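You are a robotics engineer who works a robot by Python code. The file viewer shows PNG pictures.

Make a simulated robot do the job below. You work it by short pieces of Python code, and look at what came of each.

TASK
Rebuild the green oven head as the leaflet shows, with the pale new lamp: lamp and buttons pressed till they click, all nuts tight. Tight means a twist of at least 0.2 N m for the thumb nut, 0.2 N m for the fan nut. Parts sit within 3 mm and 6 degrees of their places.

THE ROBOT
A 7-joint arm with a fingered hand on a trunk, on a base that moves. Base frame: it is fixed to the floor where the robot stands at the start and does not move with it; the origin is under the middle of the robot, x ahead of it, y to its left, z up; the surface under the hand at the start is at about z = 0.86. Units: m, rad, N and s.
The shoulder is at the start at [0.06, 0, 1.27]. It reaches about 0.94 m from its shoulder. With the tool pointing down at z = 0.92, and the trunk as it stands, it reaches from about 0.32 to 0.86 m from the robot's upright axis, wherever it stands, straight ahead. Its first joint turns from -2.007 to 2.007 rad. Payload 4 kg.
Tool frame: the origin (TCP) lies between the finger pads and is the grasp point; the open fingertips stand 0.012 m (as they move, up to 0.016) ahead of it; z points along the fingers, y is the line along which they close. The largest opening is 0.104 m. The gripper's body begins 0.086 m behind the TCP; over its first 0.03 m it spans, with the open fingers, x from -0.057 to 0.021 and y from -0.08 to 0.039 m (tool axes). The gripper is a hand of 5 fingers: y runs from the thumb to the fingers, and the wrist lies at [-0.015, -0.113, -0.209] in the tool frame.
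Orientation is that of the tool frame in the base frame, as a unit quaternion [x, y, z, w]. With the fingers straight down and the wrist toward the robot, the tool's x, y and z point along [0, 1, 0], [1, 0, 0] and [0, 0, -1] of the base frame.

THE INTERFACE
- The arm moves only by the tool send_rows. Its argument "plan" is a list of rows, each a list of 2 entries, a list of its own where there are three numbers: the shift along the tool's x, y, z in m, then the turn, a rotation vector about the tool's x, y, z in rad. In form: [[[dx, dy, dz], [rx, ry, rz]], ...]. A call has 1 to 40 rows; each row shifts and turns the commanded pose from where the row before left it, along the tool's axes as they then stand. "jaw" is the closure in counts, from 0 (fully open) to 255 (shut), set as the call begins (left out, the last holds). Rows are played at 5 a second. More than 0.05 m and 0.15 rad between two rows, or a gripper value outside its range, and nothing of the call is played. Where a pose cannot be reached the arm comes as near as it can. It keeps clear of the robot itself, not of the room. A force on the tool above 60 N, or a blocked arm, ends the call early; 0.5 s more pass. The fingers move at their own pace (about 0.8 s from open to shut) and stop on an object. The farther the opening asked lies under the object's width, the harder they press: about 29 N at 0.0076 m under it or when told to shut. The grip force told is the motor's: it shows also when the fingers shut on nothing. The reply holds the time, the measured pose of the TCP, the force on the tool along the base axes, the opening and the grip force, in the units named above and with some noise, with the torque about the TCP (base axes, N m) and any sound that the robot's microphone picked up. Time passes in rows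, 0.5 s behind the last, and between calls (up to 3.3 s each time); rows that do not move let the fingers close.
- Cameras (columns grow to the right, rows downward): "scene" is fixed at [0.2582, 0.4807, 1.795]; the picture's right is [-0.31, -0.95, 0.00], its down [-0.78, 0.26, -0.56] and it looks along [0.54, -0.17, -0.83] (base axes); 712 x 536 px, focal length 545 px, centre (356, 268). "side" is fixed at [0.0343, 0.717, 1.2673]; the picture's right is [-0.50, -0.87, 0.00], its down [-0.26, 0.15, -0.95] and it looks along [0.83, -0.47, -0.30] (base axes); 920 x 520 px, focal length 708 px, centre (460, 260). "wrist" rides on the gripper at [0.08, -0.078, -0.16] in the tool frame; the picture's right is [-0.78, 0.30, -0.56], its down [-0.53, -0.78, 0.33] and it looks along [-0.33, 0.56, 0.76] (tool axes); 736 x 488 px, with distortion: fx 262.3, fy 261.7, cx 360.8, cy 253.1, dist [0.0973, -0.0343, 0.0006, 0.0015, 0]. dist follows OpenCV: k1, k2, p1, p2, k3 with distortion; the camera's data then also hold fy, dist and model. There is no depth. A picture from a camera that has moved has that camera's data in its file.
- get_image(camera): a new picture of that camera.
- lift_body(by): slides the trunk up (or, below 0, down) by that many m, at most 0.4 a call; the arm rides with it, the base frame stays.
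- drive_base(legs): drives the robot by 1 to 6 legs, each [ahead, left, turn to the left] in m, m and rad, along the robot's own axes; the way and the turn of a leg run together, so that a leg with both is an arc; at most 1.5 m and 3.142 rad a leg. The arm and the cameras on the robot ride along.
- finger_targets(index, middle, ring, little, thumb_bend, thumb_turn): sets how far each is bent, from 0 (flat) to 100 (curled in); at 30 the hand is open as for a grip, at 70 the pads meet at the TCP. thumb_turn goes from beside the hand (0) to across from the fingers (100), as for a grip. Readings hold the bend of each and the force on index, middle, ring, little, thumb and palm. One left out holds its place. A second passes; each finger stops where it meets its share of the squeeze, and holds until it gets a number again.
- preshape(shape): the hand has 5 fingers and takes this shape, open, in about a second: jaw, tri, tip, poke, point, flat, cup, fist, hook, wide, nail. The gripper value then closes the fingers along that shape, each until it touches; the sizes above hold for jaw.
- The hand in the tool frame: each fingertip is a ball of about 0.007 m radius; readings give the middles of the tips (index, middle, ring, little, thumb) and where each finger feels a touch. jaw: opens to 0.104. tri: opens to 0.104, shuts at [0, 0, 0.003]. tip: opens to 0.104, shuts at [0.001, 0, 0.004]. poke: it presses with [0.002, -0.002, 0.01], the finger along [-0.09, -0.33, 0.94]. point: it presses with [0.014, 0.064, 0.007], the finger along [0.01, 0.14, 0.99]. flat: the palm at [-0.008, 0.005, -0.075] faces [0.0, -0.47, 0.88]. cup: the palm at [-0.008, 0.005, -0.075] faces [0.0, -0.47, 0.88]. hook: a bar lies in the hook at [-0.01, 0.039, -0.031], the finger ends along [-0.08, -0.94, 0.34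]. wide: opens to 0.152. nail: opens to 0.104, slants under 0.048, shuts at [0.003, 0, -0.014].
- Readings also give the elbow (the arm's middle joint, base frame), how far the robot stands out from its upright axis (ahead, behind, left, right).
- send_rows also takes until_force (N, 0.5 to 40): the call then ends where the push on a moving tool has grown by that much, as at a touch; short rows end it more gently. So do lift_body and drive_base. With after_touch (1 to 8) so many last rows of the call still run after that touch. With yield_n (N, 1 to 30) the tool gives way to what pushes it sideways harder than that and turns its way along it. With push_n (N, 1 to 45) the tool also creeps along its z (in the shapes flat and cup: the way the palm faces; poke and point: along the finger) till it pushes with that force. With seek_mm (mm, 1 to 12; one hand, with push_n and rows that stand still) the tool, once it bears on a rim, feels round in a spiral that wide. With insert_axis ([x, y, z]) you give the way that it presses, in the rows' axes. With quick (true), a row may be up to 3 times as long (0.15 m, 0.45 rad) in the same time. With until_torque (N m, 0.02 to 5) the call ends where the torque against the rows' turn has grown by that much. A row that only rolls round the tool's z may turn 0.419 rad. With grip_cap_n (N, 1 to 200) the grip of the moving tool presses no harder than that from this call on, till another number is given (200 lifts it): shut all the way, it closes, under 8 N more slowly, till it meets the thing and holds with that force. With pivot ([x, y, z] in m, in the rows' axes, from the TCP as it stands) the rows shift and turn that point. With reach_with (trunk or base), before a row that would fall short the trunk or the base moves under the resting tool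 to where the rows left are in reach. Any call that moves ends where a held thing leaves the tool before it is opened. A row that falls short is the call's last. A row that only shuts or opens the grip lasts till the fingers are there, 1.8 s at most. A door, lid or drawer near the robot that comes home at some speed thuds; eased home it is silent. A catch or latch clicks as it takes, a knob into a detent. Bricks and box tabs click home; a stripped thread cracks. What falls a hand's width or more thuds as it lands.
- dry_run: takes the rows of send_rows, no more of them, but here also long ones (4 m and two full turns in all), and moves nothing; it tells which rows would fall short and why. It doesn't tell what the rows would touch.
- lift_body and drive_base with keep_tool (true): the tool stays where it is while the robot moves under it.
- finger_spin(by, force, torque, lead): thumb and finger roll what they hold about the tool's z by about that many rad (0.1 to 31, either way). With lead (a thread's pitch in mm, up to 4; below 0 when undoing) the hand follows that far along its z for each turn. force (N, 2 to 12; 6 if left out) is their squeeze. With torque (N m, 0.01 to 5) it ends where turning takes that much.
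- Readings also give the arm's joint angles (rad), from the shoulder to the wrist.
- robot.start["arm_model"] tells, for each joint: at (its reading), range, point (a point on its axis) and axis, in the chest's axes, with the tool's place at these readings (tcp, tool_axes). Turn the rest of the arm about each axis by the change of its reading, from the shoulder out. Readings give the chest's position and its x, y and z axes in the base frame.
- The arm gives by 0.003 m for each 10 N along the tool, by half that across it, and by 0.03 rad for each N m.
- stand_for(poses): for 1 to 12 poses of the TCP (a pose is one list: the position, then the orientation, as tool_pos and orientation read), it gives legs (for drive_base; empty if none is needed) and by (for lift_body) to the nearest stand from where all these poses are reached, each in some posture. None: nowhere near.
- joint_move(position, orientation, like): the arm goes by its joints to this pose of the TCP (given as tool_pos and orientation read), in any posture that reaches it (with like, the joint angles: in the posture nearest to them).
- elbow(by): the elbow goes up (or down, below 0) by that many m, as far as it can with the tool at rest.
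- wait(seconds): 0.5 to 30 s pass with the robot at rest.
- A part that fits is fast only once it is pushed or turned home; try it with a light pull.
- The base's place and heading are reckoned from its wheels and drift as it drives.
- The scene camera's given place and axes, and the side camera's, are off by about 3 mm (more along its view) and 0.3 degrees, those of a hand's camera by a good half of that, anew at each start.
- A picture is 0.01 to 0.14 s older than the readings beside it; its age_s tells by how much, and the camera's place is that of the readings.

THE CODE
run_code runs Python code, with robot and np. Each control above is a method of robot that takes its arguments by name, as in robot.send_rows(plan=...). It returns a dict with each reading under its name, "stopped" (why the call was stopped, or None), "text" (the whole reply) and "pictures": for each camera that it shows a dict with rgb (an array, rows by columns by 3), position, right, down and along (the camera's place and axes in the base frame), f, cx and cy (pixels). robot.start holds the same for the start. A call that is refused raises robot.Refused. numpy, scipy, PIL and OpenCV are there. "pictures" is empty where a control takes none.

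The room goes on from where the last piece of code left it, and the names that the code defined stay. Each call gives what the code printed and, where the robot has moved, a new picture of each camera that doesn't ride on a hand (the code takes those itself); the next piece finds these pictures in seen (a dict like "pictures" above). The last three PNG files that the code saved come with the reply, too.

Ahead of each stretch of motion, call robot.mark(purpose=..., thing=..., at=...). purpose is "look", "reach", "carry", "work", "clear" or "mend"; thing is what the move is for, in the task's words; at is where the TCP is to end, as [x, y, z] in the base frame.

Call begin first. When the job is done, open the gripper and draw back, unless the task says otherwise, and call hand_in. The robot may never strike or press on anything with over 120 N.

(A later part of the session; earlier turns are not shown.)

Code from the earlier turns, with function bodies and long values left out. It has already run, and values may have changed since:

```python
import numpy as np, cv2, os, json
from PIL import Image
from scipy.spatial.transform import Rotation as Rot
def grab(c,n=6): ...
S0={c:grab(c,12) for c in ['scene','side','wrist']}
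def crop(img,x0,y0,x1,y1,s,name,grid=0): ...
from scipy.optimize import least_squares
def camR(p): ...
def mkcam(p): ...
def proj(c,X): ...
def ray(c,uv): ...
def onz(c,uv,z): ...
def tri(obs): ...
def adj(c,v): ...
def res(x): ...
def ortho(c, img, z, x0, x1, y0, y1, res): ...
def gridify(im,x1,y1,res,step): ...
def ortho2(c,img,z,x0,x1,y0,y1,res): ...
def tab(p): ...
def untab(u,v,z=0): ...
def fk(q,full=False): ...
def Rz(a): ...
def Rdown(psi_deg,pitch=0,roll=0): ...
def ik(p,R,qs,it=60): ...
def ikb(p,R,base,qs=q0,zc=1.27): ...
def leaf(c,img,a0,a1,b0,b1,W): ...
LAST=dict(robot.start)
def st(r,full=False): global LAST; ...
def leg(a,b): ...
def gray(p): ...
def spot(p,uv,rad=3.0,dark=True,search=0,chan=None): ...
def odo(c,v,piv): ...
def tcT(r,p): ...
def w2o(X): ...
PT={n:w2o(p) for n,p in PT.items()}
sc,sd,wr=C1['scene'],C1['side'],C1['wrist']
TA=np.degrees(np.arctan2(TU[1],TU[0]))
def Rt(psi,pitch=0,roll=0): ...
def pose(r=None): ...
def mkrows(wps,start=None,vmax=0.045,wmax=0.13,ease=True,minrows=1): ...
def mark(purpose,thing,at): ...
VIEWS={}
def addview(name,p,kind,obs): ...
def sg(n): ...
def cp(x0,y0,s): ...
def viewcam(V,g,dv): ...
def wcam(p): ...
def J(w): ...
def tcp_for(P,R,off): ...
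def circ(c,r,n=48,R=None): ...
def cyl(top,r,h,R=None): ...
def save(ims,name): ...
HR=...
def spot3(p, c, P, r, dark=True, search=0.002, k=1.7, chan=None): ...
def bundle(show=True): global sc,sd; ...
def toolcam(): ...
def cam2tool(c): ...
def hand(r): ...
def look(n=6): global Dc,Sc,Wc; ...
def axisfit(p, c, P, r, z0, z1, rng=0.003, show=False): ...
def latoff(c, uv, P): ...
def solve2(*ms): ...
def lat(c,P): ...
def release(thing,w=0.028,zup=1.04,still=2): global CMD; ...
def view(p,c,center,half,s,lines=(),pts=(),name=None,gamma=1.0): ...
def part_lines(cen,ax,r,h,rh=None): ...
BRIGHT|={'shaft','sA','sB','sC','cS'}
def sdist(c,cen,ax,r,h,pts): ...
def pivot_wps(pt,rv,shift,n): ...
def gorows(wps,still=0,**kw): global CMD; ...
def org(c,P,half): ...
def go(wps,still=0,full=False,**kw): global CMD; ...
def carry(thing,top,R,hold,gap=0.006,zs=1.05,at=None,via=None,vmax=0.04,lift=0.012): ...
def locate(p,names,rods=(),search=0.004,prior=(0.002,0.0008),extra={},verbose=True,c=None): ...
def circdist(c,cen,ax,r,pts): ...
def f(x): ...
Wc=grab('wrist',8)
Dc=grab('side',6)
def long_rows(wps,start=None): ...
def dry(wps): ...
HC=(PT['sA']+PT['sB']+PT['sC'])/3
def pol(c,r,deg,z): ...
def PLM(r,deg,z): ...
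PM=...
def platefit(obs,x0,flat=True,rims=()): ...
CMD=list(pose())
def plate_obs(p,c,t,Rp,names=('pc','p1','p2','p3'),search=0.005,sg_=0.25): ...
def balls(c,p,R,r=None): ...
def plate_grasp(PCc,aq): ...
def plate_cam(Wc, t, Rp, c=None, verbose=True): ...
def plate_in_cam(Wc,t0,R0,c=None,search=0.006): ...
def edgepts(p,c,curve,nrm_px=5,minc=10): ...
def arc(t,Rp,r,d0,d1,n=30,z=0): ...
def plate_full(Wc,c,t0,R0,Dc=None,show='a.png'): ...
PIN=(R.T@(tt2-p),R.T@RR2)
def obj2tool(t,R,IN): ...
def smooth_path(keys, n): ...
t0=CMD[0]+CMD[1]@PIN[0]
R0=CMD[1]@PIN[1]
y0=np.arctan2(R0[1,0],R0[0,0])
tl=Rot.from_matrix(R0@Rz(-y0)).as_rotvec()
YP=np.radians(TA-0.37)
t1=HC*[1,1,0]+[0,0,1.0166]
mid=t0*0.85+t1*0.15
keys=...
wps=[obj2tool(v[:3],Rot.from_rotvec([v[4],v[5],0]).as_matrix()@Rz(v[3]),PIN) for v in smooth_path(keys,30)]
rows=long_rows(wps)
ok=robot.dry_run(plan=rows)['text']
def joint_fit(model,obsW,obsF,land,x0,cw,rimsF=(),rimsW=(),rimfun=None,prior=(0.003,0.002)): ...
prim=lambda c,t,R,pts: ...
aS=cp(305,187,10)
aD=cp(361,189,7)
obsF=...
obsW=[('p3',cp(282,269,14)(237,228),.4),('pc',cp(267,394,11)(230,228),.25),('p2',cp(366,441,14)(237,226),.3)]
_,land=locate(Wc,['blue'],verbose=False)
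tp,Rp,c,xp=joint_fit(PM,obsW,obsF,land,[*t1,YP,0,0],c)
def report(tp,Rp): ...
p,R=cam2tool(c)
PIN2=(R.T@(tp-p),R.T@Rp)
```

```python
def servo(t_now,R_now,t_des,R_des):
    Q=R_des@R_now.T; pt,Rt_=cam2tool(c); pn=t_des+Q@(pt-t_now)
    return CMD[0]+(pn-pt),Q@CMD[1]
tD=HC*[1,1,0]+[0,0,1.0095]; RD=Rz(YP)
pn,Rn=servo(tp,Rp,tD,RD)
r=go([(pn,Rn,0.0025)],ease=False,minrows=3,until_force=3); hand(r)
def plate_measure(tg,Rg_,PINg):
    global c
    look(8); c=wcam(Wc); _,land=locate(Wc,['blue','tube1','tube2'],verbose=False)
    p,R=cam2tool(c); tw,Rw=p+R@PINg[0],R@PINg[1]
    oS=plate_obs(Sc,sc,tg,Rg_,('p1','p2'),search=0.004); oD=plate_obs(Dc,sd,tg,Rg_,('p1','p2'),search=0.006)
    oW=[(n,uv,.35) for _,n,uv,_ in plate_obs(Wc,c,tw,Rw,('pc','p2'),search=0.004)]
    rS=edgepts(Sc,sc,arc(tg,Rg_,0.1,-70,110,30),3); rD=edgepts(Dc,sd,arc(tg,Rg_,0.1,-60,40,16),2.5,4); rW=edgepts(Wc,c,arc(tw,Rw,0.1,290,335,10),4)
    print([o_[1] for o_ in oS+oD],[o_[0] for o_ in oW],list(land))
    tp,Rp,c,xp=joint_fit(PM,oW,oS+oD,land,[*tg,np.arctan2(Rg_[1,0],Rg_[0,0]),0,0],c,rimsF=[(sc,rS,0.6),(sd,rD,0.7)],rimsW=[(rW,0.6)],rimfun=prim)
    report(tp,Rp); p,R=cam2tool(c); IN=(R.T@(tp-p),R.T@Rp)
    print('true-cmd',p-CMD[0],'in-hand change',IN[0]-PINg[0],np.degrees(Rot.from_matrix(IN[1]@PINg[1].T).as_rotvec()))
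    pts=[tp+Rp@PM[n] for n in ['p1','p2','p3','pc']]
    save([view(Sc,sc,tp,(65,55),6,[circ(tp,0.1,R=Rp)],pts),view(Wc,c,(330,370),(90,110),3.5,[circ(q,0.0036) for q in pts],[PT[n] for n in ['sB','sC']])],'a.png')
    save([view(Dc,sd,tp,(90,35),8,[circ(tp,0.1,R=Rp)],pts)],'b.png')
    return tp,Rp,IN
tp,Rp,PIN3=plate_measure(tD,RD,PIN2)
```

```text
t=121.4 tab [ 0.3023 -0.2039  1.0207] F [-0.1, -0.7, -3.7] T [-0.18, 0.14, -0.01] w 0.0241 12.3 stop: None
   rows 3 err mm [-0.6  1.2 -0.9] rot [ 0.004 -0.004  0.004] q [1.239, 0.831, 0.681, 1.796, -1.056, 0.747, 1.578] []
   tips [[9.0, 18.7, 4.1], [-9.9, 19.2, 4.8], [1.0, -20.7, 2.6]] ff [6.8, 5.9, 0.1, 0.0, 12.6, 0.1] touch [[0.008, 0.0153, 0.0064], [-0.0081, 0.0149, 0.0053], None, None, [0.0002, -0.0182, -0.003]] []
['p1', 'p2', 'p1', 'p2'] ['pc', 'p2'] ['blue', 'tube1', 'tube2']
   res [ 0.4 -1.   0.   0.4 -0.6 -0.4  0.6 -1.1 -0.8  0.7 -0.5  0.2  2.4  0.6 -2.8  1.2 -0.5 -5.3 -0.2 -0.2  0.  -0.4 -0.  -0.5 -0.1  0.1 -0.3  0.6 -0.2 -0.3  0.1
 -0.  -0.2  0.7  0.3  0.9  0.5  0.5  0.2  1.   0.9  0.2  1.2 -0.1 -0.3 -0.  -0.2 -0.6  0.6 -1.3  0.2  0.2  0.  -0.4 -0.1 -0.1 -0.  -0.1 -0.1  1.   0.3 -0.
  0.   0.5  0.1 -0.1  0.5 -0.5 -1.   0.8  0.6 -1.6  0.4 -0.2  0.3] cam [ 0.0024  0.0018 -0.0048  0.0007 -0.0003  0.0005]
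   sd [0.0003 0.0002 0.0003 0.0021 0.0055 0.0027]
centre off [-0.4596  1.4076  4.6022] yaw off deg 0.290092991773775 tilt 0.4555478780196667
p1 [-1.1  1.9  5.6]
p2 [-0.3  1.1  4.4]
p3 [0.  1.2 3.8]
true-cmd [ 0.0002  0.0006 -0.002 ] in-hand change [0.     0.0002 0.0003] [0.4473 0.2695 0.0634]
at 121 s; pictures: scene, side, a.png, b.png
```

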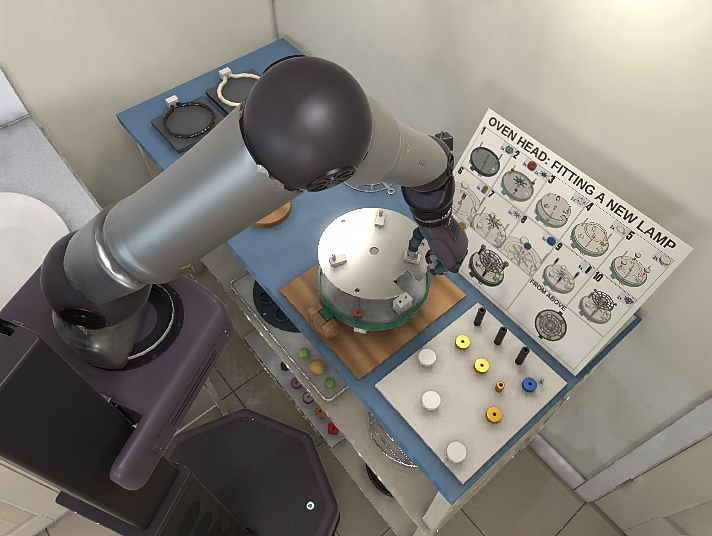

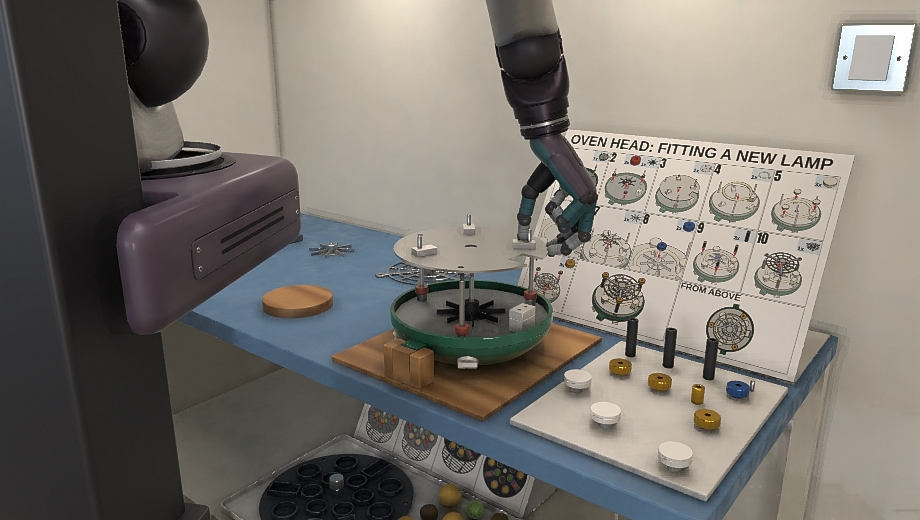

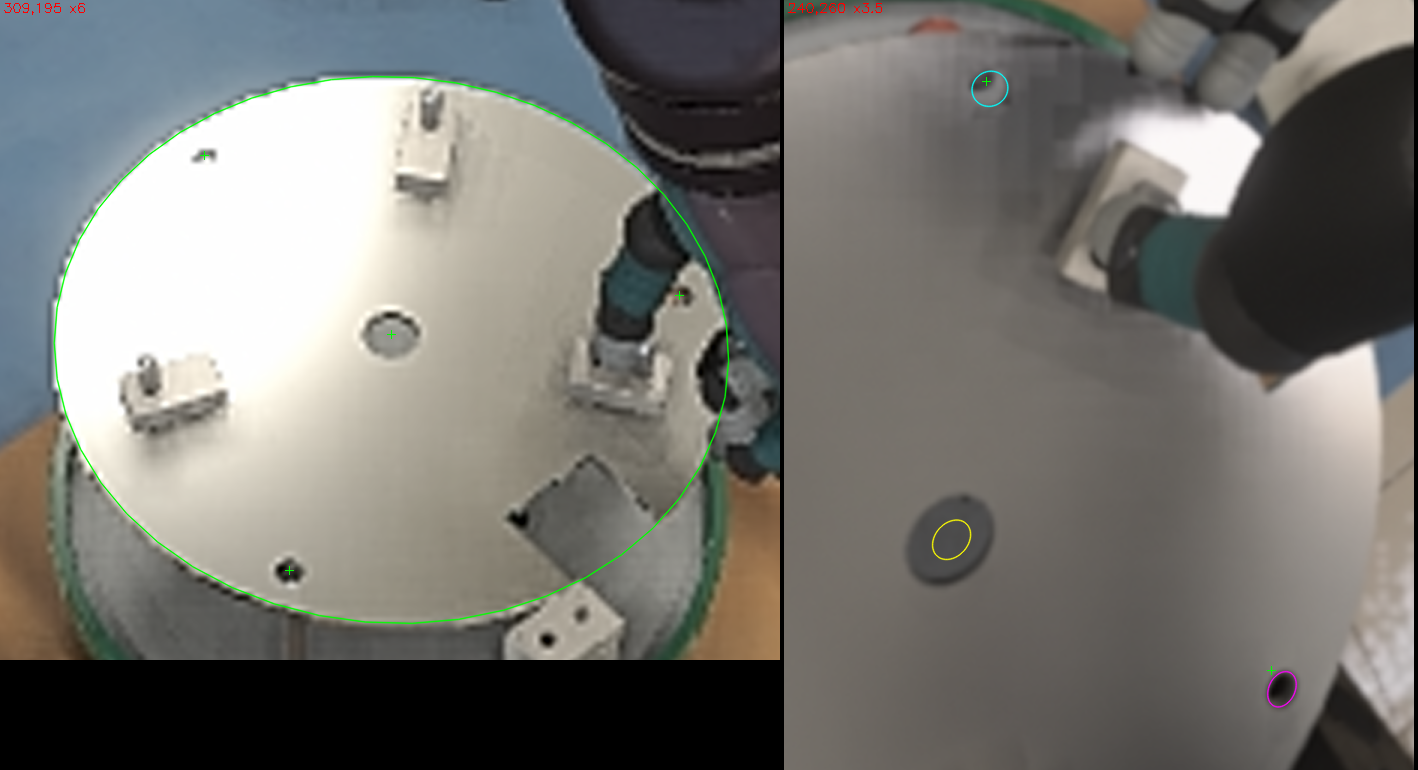

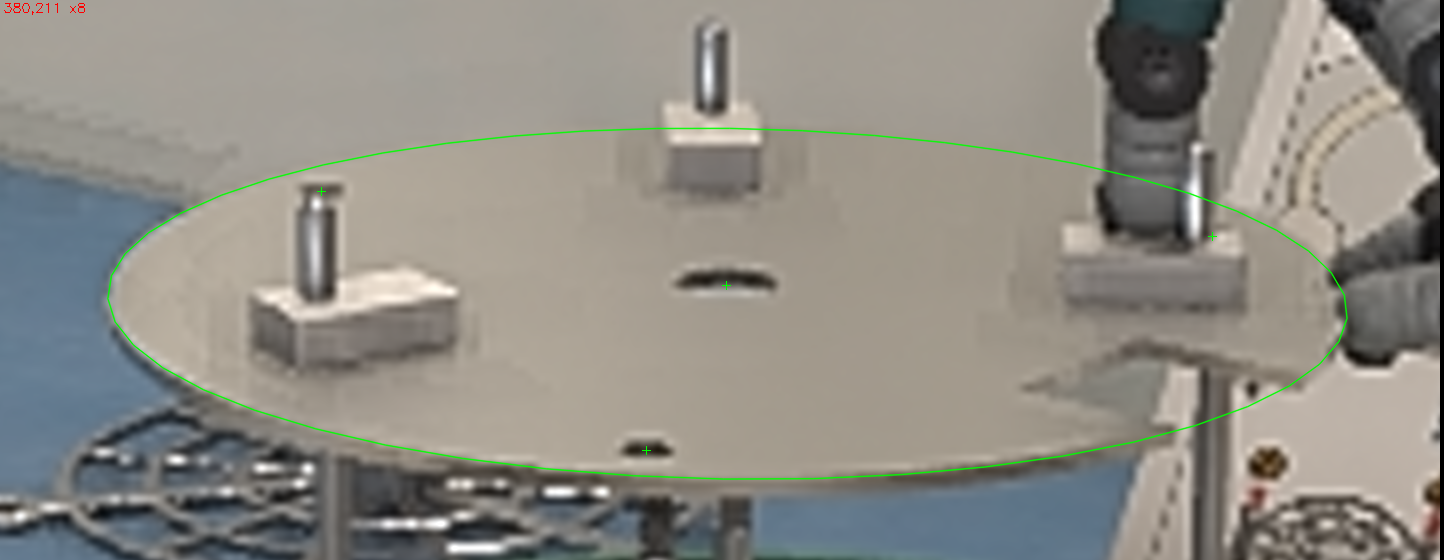

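```python
pn,Rn=servo(tp,Rp,np.array([HC[0],HC[1],tp[2]]),Rz(YP-np.arctan2(Rp[1,0],Rp[0,0]))@Rp)
pn=CMD[0]+(pn-CMD[0])*0.85
r=go([(pn,Rn,0.0008),(pn-[0,0,0.011],Rn,0.0012)],ease=False,until_force=2.5); hand(r)
look(6); c=wcam(Wc)
save([view(Sc,sc,HC,(65,55),6),view(Wc,c,(330,370),(90,110),3.5)],'a.png')
save([view(Dc,sd,HC,(90,35),8)],'b.png')
```

```text
t=124.0 tab [ 0.3027 -0.2077  1.0086] F [-0.5, 0.2, -3.2] T [-0.21, 0.13, -0.01] w 0.0241 12.4 stop: None
   rows 11 err mm [ 1.1 -1.2 -2. ] rot [ 0.004 -0.003  0.006] q [1.218, 0.855, 0.656, 1.785, -1.072, 0.733, 1.595] []
   tips [[9.0, 18.7, 4.1], [-9.9, 19.2, 4.8], [1.0, -20.7, 2.6]] ff [6.8, 5.8, 0.1, 0.0, 12.6, 0.0] touch [[0.0079, 0.0147, 0.0066], [-0.0083, 0.0152, 0.0049], None, None, [0.0004, -0.0185, -0.0017]] []
at 124 s; pictures: scene, side, a.png, b.png
```

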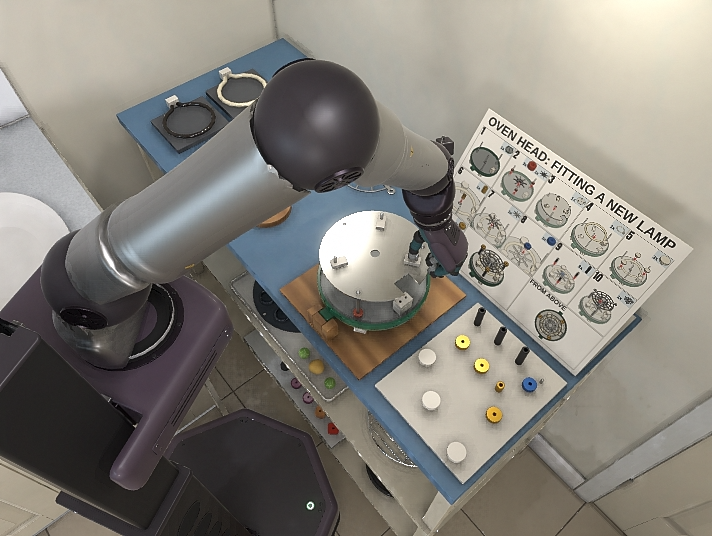

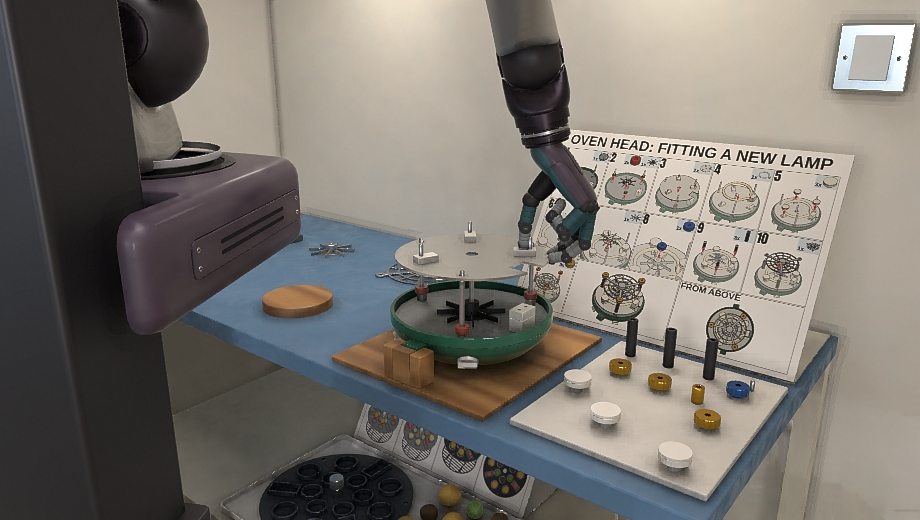

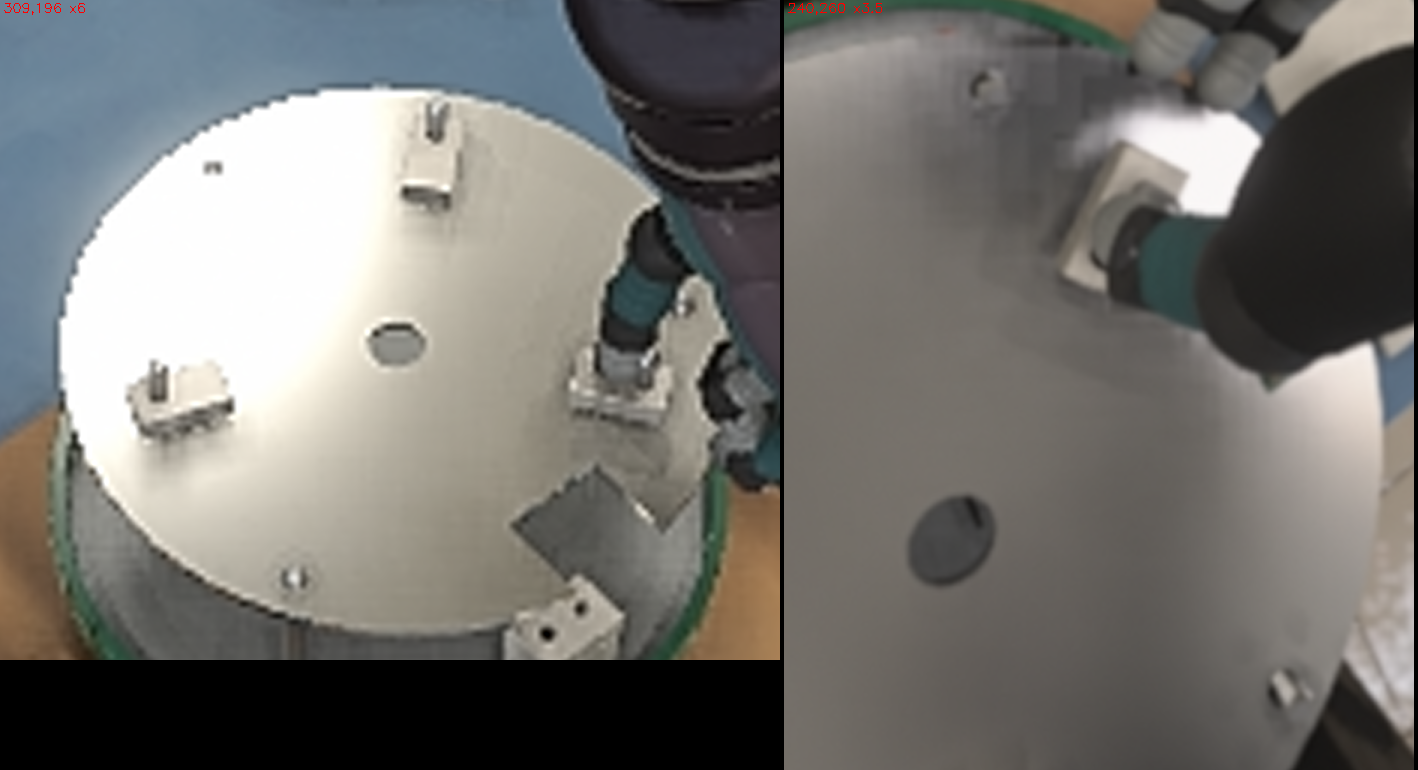

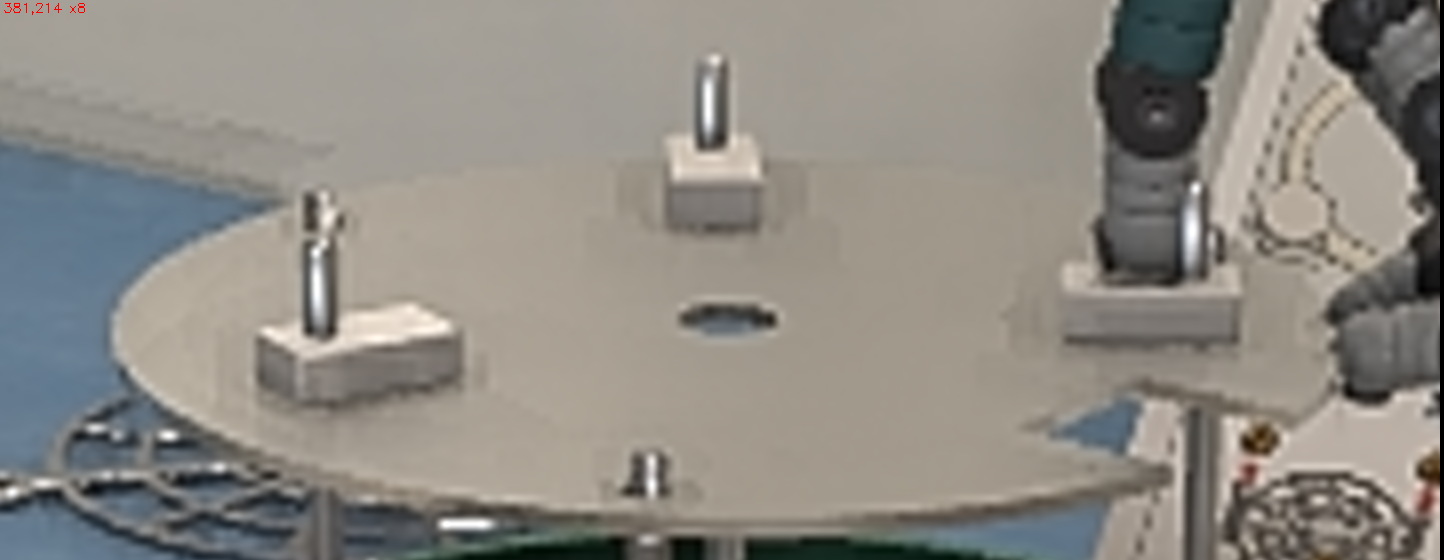

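```python
tg=HC*[1,1,0]+[0,0,0.998]
rS=edgepts(Sc,sc,arc(tg,RD,0.1,-70,110,40),3); rD=edgepts(Dc,sd,arc(tg,RD,0.1,5,100,24),2.5,4)
c=wcam(Wc); _,land=locate(Wc,['blue','tube1','tube2'],verbose=False); p,R=cam2tool(c); tw,Rw=p+R@PIN3[0],R@PIN3[1]
oW=[(n,uv,.3) for _,n,uv,_ in plate_obs(Wc,c,tw,Rw,('pc',),search=0.004)]
aS=cp(309,196,6); aD=cp(381,214,8)
oF=[(sc,'pc',aS(397,344),.3),(sd,'pc',aD(729,320),.3),(sd,'q1',aD(712,53),.4),(sd,'q3',aD(321,237),.5)]
tp,Rp,c,xp=joint_fit(PM,oW,oF,land,[*tg,YP,0,0],c,rimsF=[(sc,rS,0.6),(sd,rD,0.7)],rimfun=prim); report(tp,Rp)
e=(tp-HC)*[1,1,0]*0.7; p0=CMD[0]-e
r=go([(p0-[0,0,0.002],None,0.001),(p0-[0,0,0.009],None,0.0014),(p0-[0,0,0.056],None,0.0045),(p0-[0,0,0.066],None,0.0012)],ease=False,until_force=3.0); hand(r)
look(4); save([view(Dc,sd,HC-[0,0,0.05],(130,65),6)],'b.png')
```

```text
res [ 0.4 -0.1 -0.2 -0.7 -0.9 -0.5  0.   2.3  0.5 -0.8  2.4  1.8 -2.3  0.9 -0.4 -5.6  0.2 -0.2  0.1 -0.6 -0.6  0.1 -0.4 -0.  -0.3  0.5  0.1  0.2  0.3 -0.1  0.1
 -0.4 -0.3 -0.1 -0.3  0.1  0.6 -0.1  0.7  0.6  0.8  1.3  0.9  1.   0.9  0.8  0.   0.2 -0.3  0.3 -0.1 -0.4  0.3 -0.1 -0.2 -0.4 -0.2 -0.5 -0.2 -0.4 -0.3 -0.5
 -0.2 -0.5  0.3  0.  -0.1 -0.2 -1.1 -1.  -1.3 -1.1 -1.4  2.5 -1.6  1.2 -0.1  0.6 -0.1  0.9 -0.3 -0.2] cam [-0.0003  0.0018 -0.0002  0.0019 -0.0006 -0.0005]
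   sd [0.0004 0.0002 0.0004 0.007  0.0044 0.0046]
centre off [ 1.0598 -1.0921 -5.8814] yaw off deg 0.104117121406302 tilt 0.6791399447008158
p1 [ 0.6 -0.8 -5. ]
p2 [ 1.4 -1.1 -5.6]
p3 [ 1.2 -1.3 -7.1]
t=129.6 tab [ 0.3022 -0.205   0.9485] F [-0.3, 0.5, -2.6] T [-0.17, 0.15, 0.03] w 0.0234 11.8 stop: stopped in row 25: the force on the tool changed by as much as was asked; the commanded pose now lies on the row's line, as far along as the tool got
   rows 27 err mm [0.3 0.3 3.9] rot [ 0.002 -0.002  0.004] q [1.15, 0.981, 0.552, 1.759, -1.199, 0.635, 1.712] []
   tips [[8.9, 18.5, 3.6], [-8.8, 20.0, 2.5], [-0.2, -21.9, 3.4]] ff [6.3, 5.2, 0.0, 0.0, 11.8, 0.0] touch [[0.0098, 0.0138, 0.0057], [-0.0077, 0.0159, 0.0058], None, None, [-0.0014, -0.0183, -0.001]] []
at 130 s; pictures: scene, side, b.png
```

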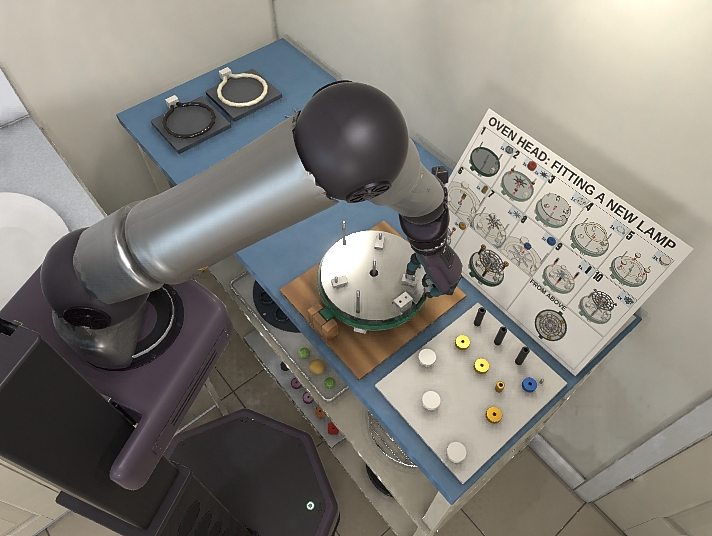

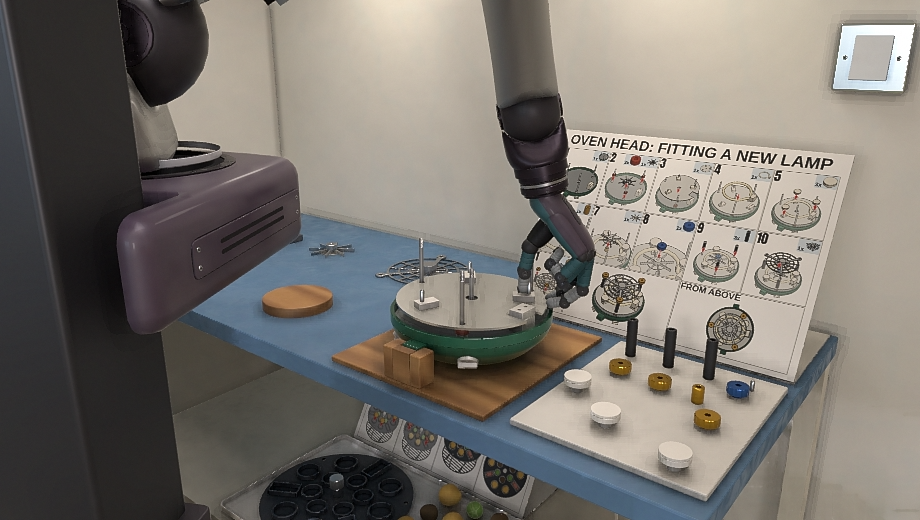

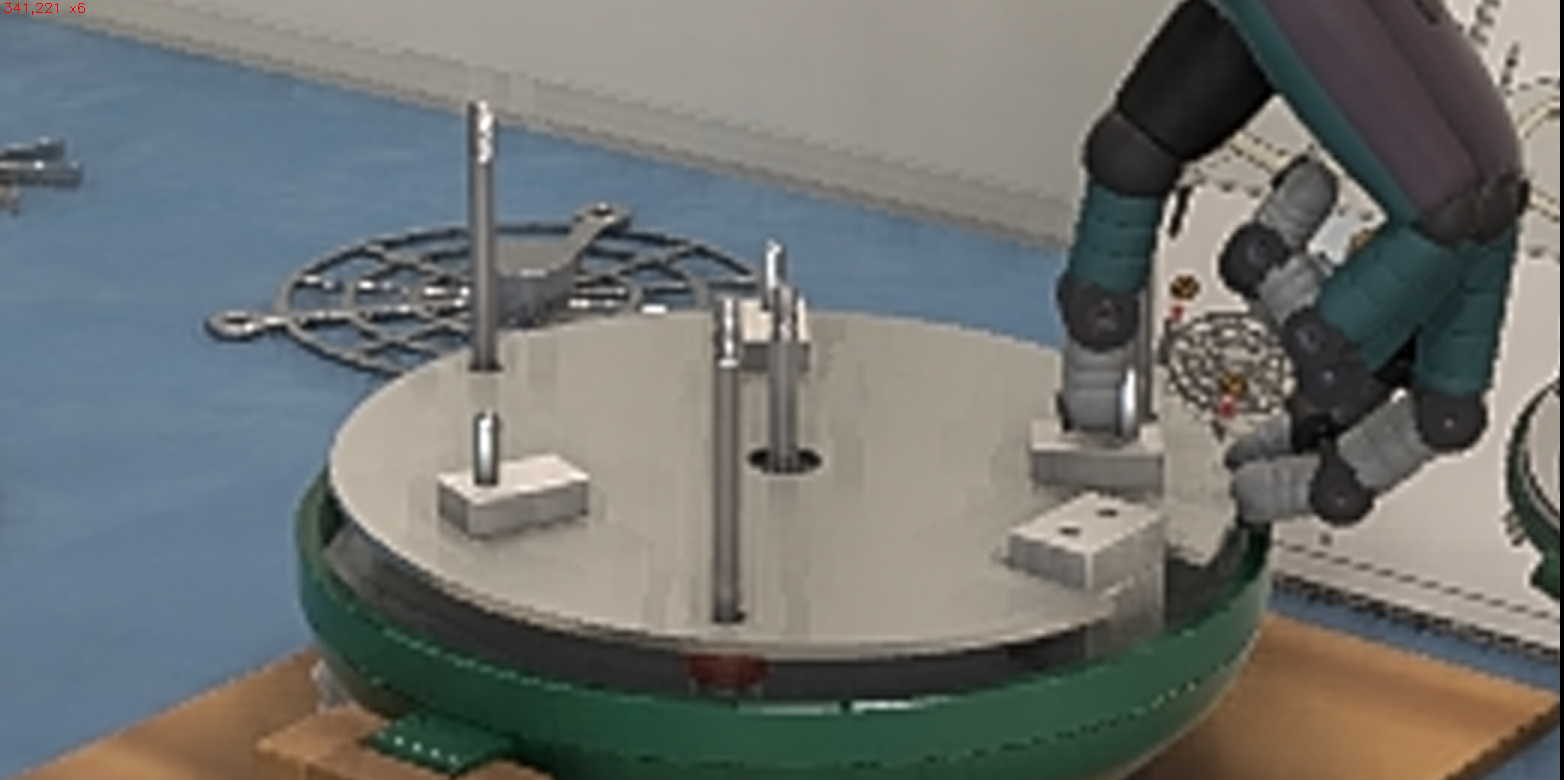

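```python
print({k:np.round(tab(v),4).tolist() for k,v in PT.items()})
```

```text
{'red1': [0.1905, -0.0801, 0.8772], 'red2': [0.1411, -0.1451, 0.8777], 'red3': [0.0321, -0.1011, 0.8777], 'nut1': [0.1799, -0.2074, 0.8824], 'nut2': [0.1249, -0.1996, 0.8825], 'nut3': [0.0491, -0.1491, 0.8824], 'blue': [0.0459, -0.2386, 0.8827], 'sleeve': [0.0768, -0.1946, 0.8884], 'tube1': [0.1926, -0.2635, 0.9194], 'tube2': [0.1405, -0.2631, 0.9197], 'tube3': [0.0885, -0.2627, 0.92], 'btn1': [0.1983, -0.1328, 0.888], 'btn2': [0.1352, -0.0817, 0.8884], 'btn3': [0.0455, -0.0519, 0.888], 'tray1': [0.2238, -0.0305, 0.8669], 'tray2': [0.0052, -0.03, 0.8681], 'tray3': [0.005, -0.2995, 0.8675], 'tray4': [0.2239, -0.3004, 0.8675], 'peg': [0.0366, -0.2612, 0.8832], 'h1': [0.2937, -0.1483, 0.9433], 'h2': [0.2937, -0.1624, 0.9432], 'sA': [0.4634, -0.1567, 1.0037], 'sB': [0.3305, -0.2316, 1.0043], 'sC': [0.3311, -0.0793, 1.0044], 'shaft': [0.3748, -0.1557, 0.9789], 'cA': [0.4628, -0.1559, 0.9243], 'cB': [0.3306, -0.2321, 0.9231], 'cC': [0.3312, -0.0796, 0.9215], 'cS': [0.3746, -0.1556, 0.9147], 'pc': [0.6923, -0.1279, 0.879], 'p1': [0.7216, -0.0449, 0.879], 'p2': [0.6058, -0.144, 0.879], 'p3': [0.7496, -0.1947, 0.879], 'q1': [0.7617, -0.1008, 0.9037], 'q2': [0.7123, -0.1997, 0.9037], 'q3': [0.6344, -0.0811, 0.9037], 'bfan': [0.5651, -0.0758, 0.8783], 'sfan': [0.8781, -0.3539, 0.8759], 'gtop': [0.6418, -0.377, 0.8757], 'g1': [0.6937, -0.3036, 0.8638], 'g2': [0.6802, -0.4575, 0.8629], 'g3': [0.5534, -0.3669, 0.8644], 'b1': [0.4996, -0.017, 0.8658], 'b2': [0.2504, -0.0158, 0.8666], 'b3': [0.2496, -0.2937, 0.8675], 'pad1': [0.9696, -0.0563, 0.8724], 'pad2': [1.111, -0.0567, 0.8707], 'pad3': [0.9846, -0.3693, 0.8719], 'pad4': [1.1166, -0.2192, 0.8745], 'pad5': [0.9838, -0.2201, 0.8723], 'q3f': [0.6406,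 -0.0702, 0.8874], 'old_red1': [0.1905, -0.0801, 0.8772], 'old_red2': [0.1411, -0.1451, 0.8777], 'old_red3': [0.0321, -0.1011, 0.8777], 'old_pc': [0.6933, -0.1279, 0.879], 'old_p1': [0.7231, -0.0451, 0.879], 'old_p2': [0.6067, -0.1435, 0.879], 'old_p3': [0.7501, -0.1951, 0.879], 'old_q1': [0.7629, -0.1012, 0.9037], 'old_q2': [0.7129, -0.1998, 0.9037], 'old_q3': [0.6357, -0.0807, 0.9037], 'old_bfan': [0.5651, -0.0758, 0.8783]}
at 130 s; pictures: none, as the robot has not moved
```

```python
look(4)
save([view(Sc,sc,untab(0.375,-0.156,0.94),(70,60),6),view(Dc,sd,untab(0.375,-0.156,0.96),(110,75),4)],'a.png')
Image.fromarray(Wc['rgb']).save('w.png')
Image.fromarray(Sc['rgb']).save('s.png')
print(LAST['text'])
```

```text
time: 129.6
tool_pos: [0.7486, 0.1947, 0.9485]
orientation: [0.929, -0.307, 0.067, -0.194]
ft_force: [-0.3, 0.5, -2.6]
wrist_torque: [-0.17, 0.15, 0.03]
grip_width: 0.0234
finger_force: 11.8
shape: tri
bend: [61.0, 61.0, 100.0, 100.0, 61.0, 100.0]
finger forces: [6.3, 5.2, 0.0, 0.0, 11.8, 0.0]
fingertips: [[0.0089, 0.0185, 0.0036], [-0.0088, 0.02, 0.0025], [-0.0256, -0.0041, -0.0656], [-0.0371, -0.0046, -0.0709], [-0.0002, -0.0219, 0.0034]]
touch: [[0.0098, 0.0138, 0.0057], [-0.0077, 0.0159, 0.0058], -, -, [-0.0014, -0.0183, -0.001]]
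joint angles: [1.15, 0.981, 0.552, 1.759, -1.199, 0.635, 1.712]
elbow: [0.6016, 0.3757, 1.4665]
joints allow a turn about the tool's z of: [2.443, -4.014]
trunk travel left (down, up): [-0.851, 0.139]
robot x, y, heading: [0.6341, 0.6925, -0.696]
stands out: [0.442, 0.276, 0.276, 0.385]
chest position: [0.633, 0.6906, 1.2706]
chest axes: [[0.7705, -0.6374, -0.0012], [0.6374, 0.7705, 0.0008], [0.0004, -0.0014, 1.0]]
stopped in row 25: the force on the tool changed by as much as was asked; the commanded pose now lies on the row's line, as far along as the tool got
at 130 s; pictures: a.png, w.png, s.png
```

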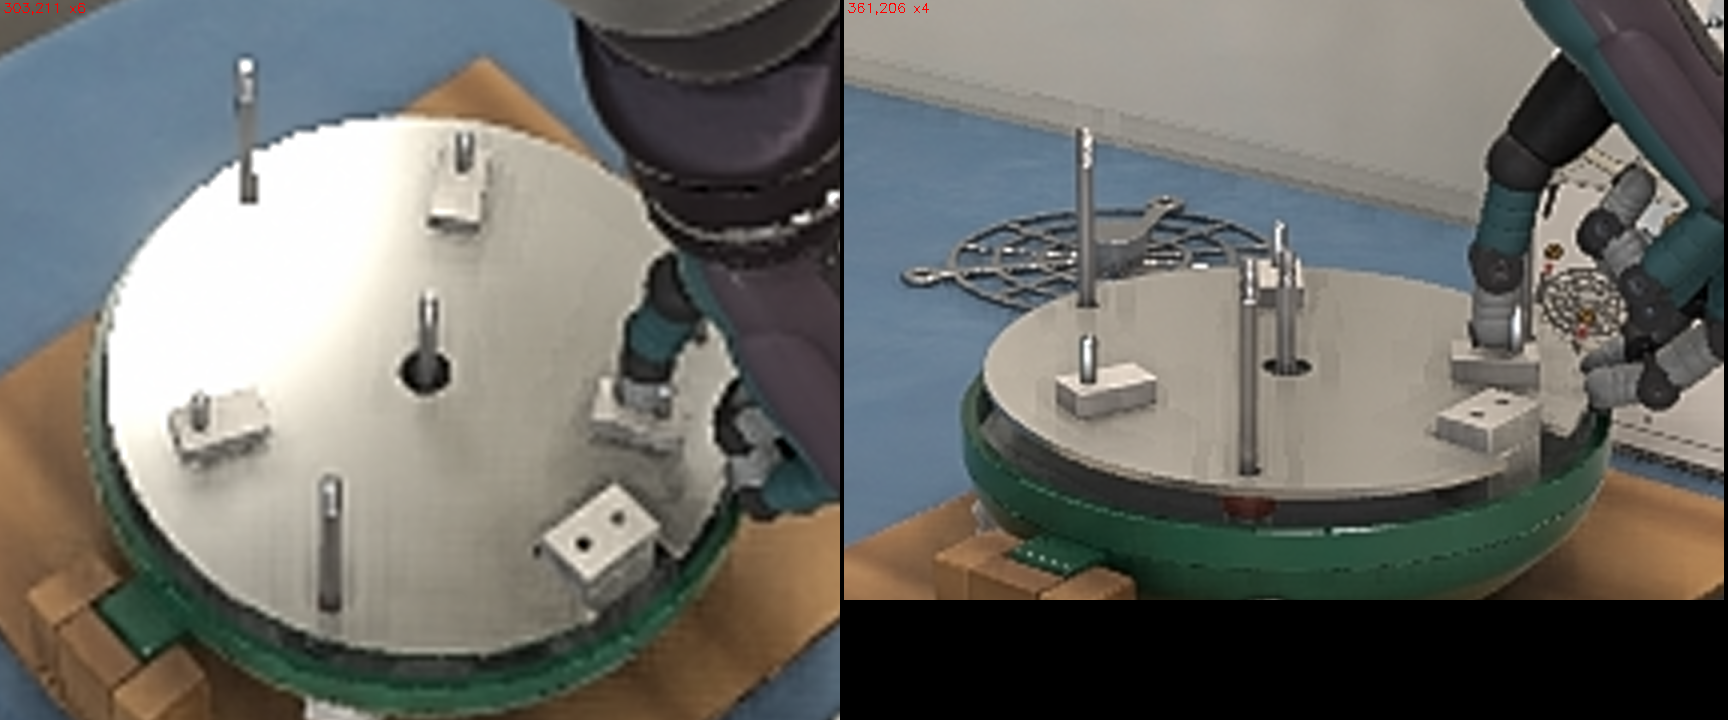

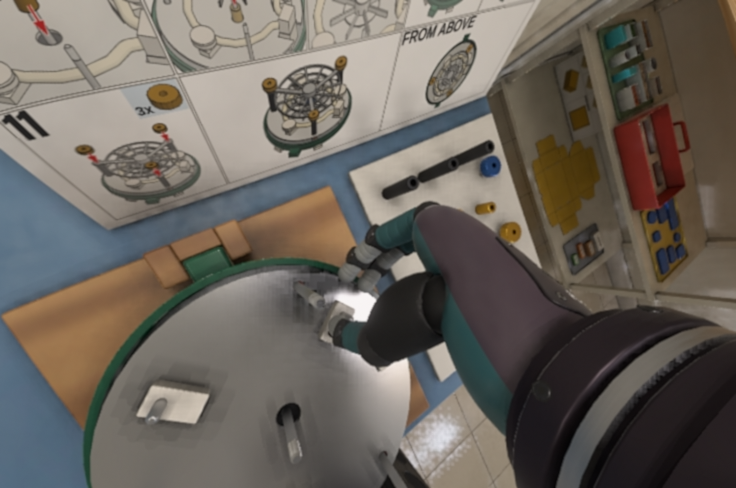

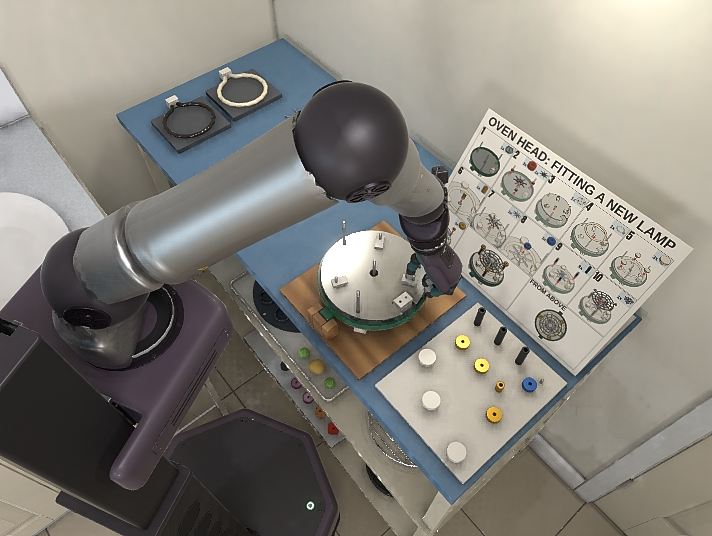

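```python
p0=CMD[0].copy(); R0=CMD[1].copy()
top=np.array([p0[0],p0[1],1.055])
mark('clear','reflector plate',top)
wp=[(p0+[0,0,0.001],None),(p0+[0,0,0.002],None),(p0+[0,0,0.003],None),(p0+[0,0,0.007],None),(p0+[0,0,0.016],None),(p0+[0,0,0.032],None),(p0+[0,0,0.058],None),(p0+[0,0,0.088],None),(top,None)]
r=gorows(wp,jaw=J(0.041)); hand(r)
look(6)
save([view(Sc,sc,untab(0.375,-0.156,0.94),(70,60),6),view(Dc,sd,untab(0.375,-0.156,0.96),(110,75),4)],'a.png')
Image.fromarray(Wc['rgb']).save('w.png')
```

```text
t=132.6 tab [ 0.3014 -0.2065  1.0545] F [0.9, -0.8, -0.4] T [0.0, -0.03, -0.01] w 0.0411 0.0 stop: None
   err mm [ 0.1 -1.4 -0.5] rot [ 0.005 -0.001  0.005] q [1.274, 0.768, 0.733, 1.785, -0.974, 0.81, 1.506] []
   tips [[7.9, 26.9, 4.2], [-8.5, 28.0, 4.2], [1.6, -28.2, 2.5]] ff [0.0, 0.0, 0.0, 0.0, 0.0, 0.1] touch None []
at 133 s; pictures: scene, side, a.png, w.png
```

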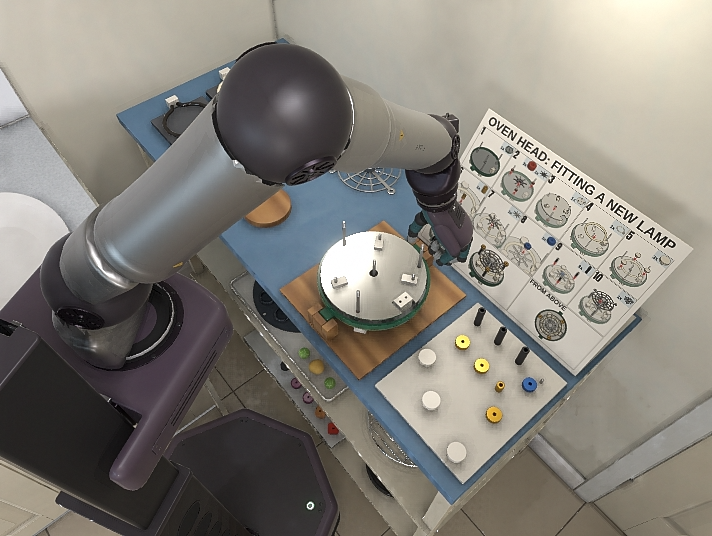

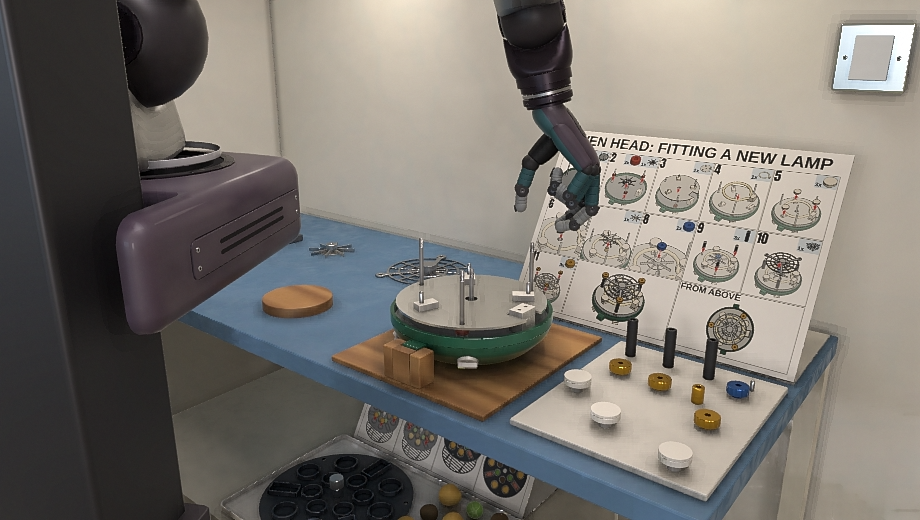

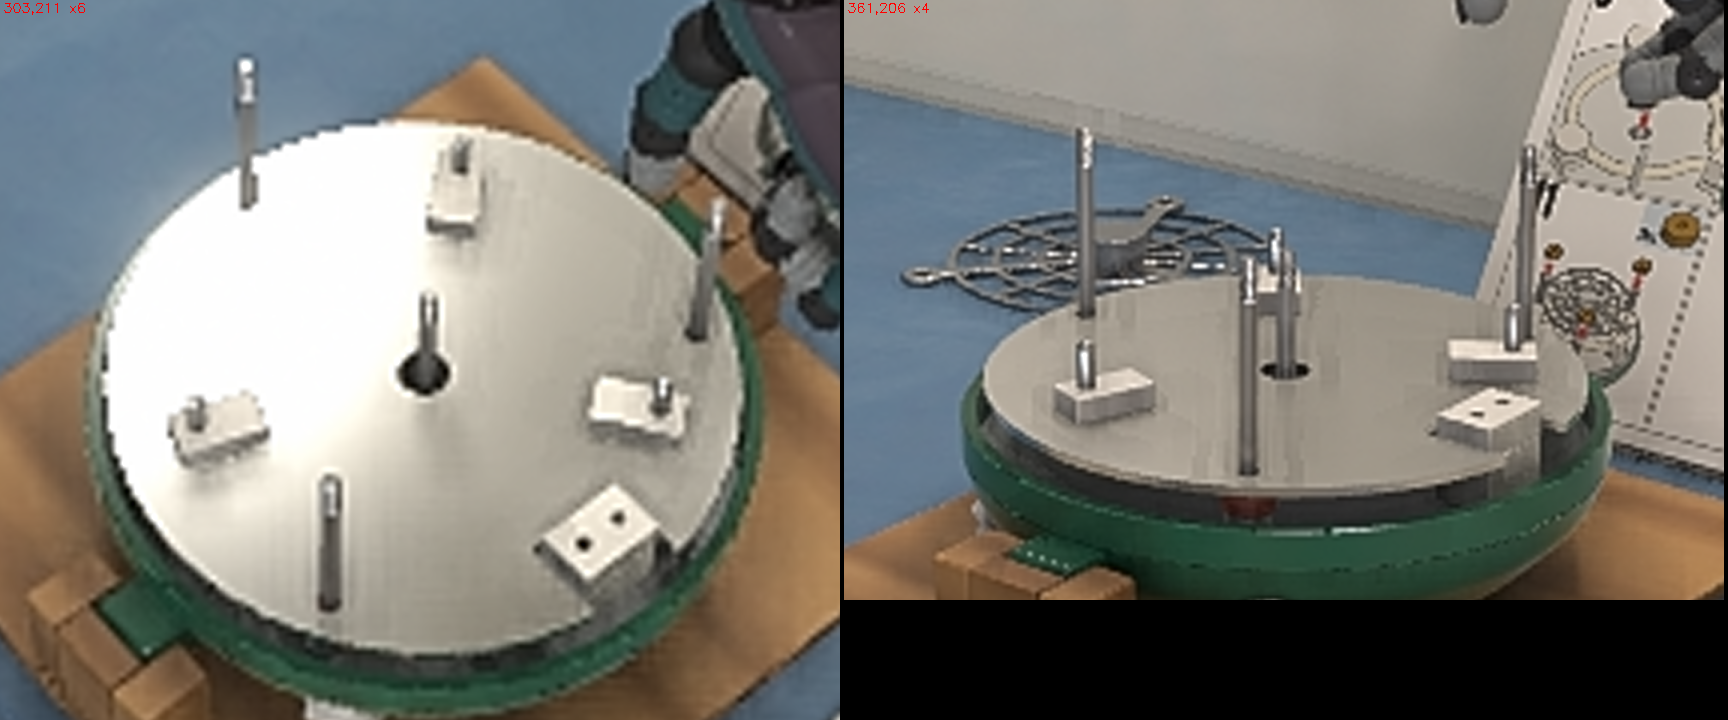

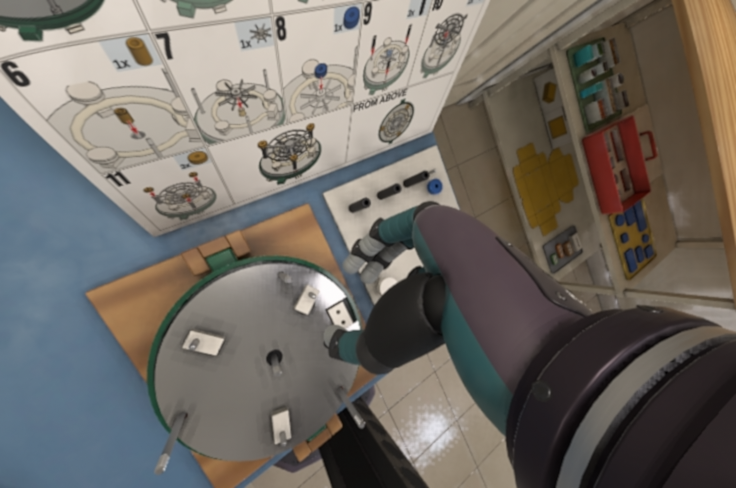

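```python
print(HR,BRIGHT,PM.keys() if isinstance(PM,dict) else PM,YP)
fs=cp(303,211,6); fd=cp(361,206,4)
for k,a,b in [('q1',(461,143),(432,231)),('q2',(662,384),(670,307)),('q3',(197,403),(242,343))]:
    P=tri([(sc,fs(*a)),(sd,fd(*b))]); t=tab(P); d=t-tab(HC); print(k,t,np.hypot(*d[:2]),np.degrees(np.arctan2(d[1],d[0])))
```

```text
{'h1': 0.002, 'h2': 0.002, 'sleeve': 0.003, 'blue': 0.0025, 'nut1': 0.0025, 'nut2': 0.0025, 'nut3': 0.0025, 'red1': 0.0033, 'red2': 0.0033, 'red3': 0.0033, 'p1': 0.0036, 'p2': 0.0036, 'p3': 0.0036, 'shaft': 0.0021, 'sA': 0.0021, 'sB': 0.0021, 'sC': 0.0021, 'cS': 0.0065, 'tube1': 0.0035, 'tube2': 0.0035, 'tube3': 0.0035, 'bfan': 0.0033, 'pc': 0.0082, 'g2': 0.0033, 'sfan': 0.0033} {'sC', 'shaft', 'sA', 'cS', 'sB'} dict_keys(['pc', 'p1', 'p2', 'p3', 'q1', 'q2', 'q3']) 0.3770768700919657
q1 [ 0.4215 -0.2107  0.9621] 0.07195118574326147 -49.71000982576162
q2 [ 0.3126 -0.1972  0.9613] 0.07485781257176555 -146.4701297456916
q3 [ 0.3984 -0.0835  0.9612] 0.07603683633098049 72.03665103445536
at 133 s; pictures: none, as the robot has not moved
```

```python
for n in ['q1','q2','q3','p1','p2','p3','pc']: PT['stand_'+n]=PT[n].copy()
tP=HC*[1,1,0]+[0,0,0.9358]; RP=Rz(YP)
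for n in ['q1','q2','q3','p1','p2','p3','pc']: PT[n]=tP+RP@PM[n]; print(n,tab(PT[n]),PM[n])
cw,o=locate(Wc,['h1','h2','blue','tube1','tube2','tube3','sA'],rods=[('sA',0.945,0.985),('sC',0.945,0.985),('shaft',0.945,0.962)])
L=[]
for n in ['q1','q2','q3']:
    ms=[axisfit(p,c,PT[n],0.0025,0.9475,0.958,0.003) for p,c in [(Dc,sd),(Sc,sc),(Wc,cw)]]
    print(n,[(round(m[0]*1e3,2),round(m[2]*1e3,2)) for m in ms], solve2(*ms)*1e3)
ims=[]
for n in ['q1','q2','q3']:
    L=cyl(PT[n],0.0025,0.0164)
    ims.append(np.vstack([view(Dc,sd,PT[n]-[0,0,.008],(20,16),10,L),view(Sc,sc,PT[n]-[0,0,.008],(20,16),10,L),view(Wc,cw,PT[n]-[0,0,.008],(20,16),10,L)]))
save(ims,'a.png')
print(VIEWS.keys(), S0.keys())
```

```text
q1 [ 0.423  -0.2134  0.9605] [ 0.0484 -0.0573  0.0247]
q2 [ 0.313  -0.1981  0.9605] [-0.0617 -0.0427  0.0247]
q3 [ 0.4005 -0.0853  0.9605] [0.025  0.0707 0.0247]
p1 [ 0.463  -0.1564  0.9358] [0.088 0.    0.   ]
p2 [ 0.3315 -0.0794  0.9358] [-0.044   0.0762  0.    ]
p3 [ 0.3305 -0.2318  0.9358] [-0.044  -0.0762  0.    ]
pc [ 0.375  -0.1559  0.9358] [0. 0. 0.]
   cam corr [-0.0011 -0.0005  0.0008  0.0007 -0.0012  0.0012] {'h1': [0.4, 0.4], 'h2': [0.4, 0.2], 'blue': [0.3, -0.1], 'tube1': [-1.3, -0.1], 'tube2': [-0.9, -0.8], 'tube3': [0.1, 1.1]} [('sA', np.float64(-0.64), np.float64(3.0)), ('sC', np.float64(0.03), np.float64(3.2)), ('shaft', np.float64(0.28), np.float64(3.15))]
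q1 [(np.float64(0.4), np.float64(2.2)), (np.float64(-0.8), np.float64(2.9)), (np.float64(-0.8), np.float64(2.9))] [-0.6865  0.5588  0.    ]
q2 [(np.float64(-0.95), np.float64(2.05)), (np.float64(0.25), np.float64(2.95)), (np.float64(0.2), np.float64(2.9))] [ 1.7814 -0.8949  0.    ]
q3 [(np.float64(-1.2), np.float64(2.0)), (np.float64(-0.7), np.float64(3.0)), (np.float64(-0.5), np.float64(3.0))] [-0.5502  1.2014  0.    ]
dict_keys(['scene', 'side', 'W0', 'W1', 'W2', 'W3', 'W4', 'W6', 'W7', 'W8', 'W9']) dict_keys(['scene', 'side', 'wrist'])
at 133 s; pictures: a.png
```

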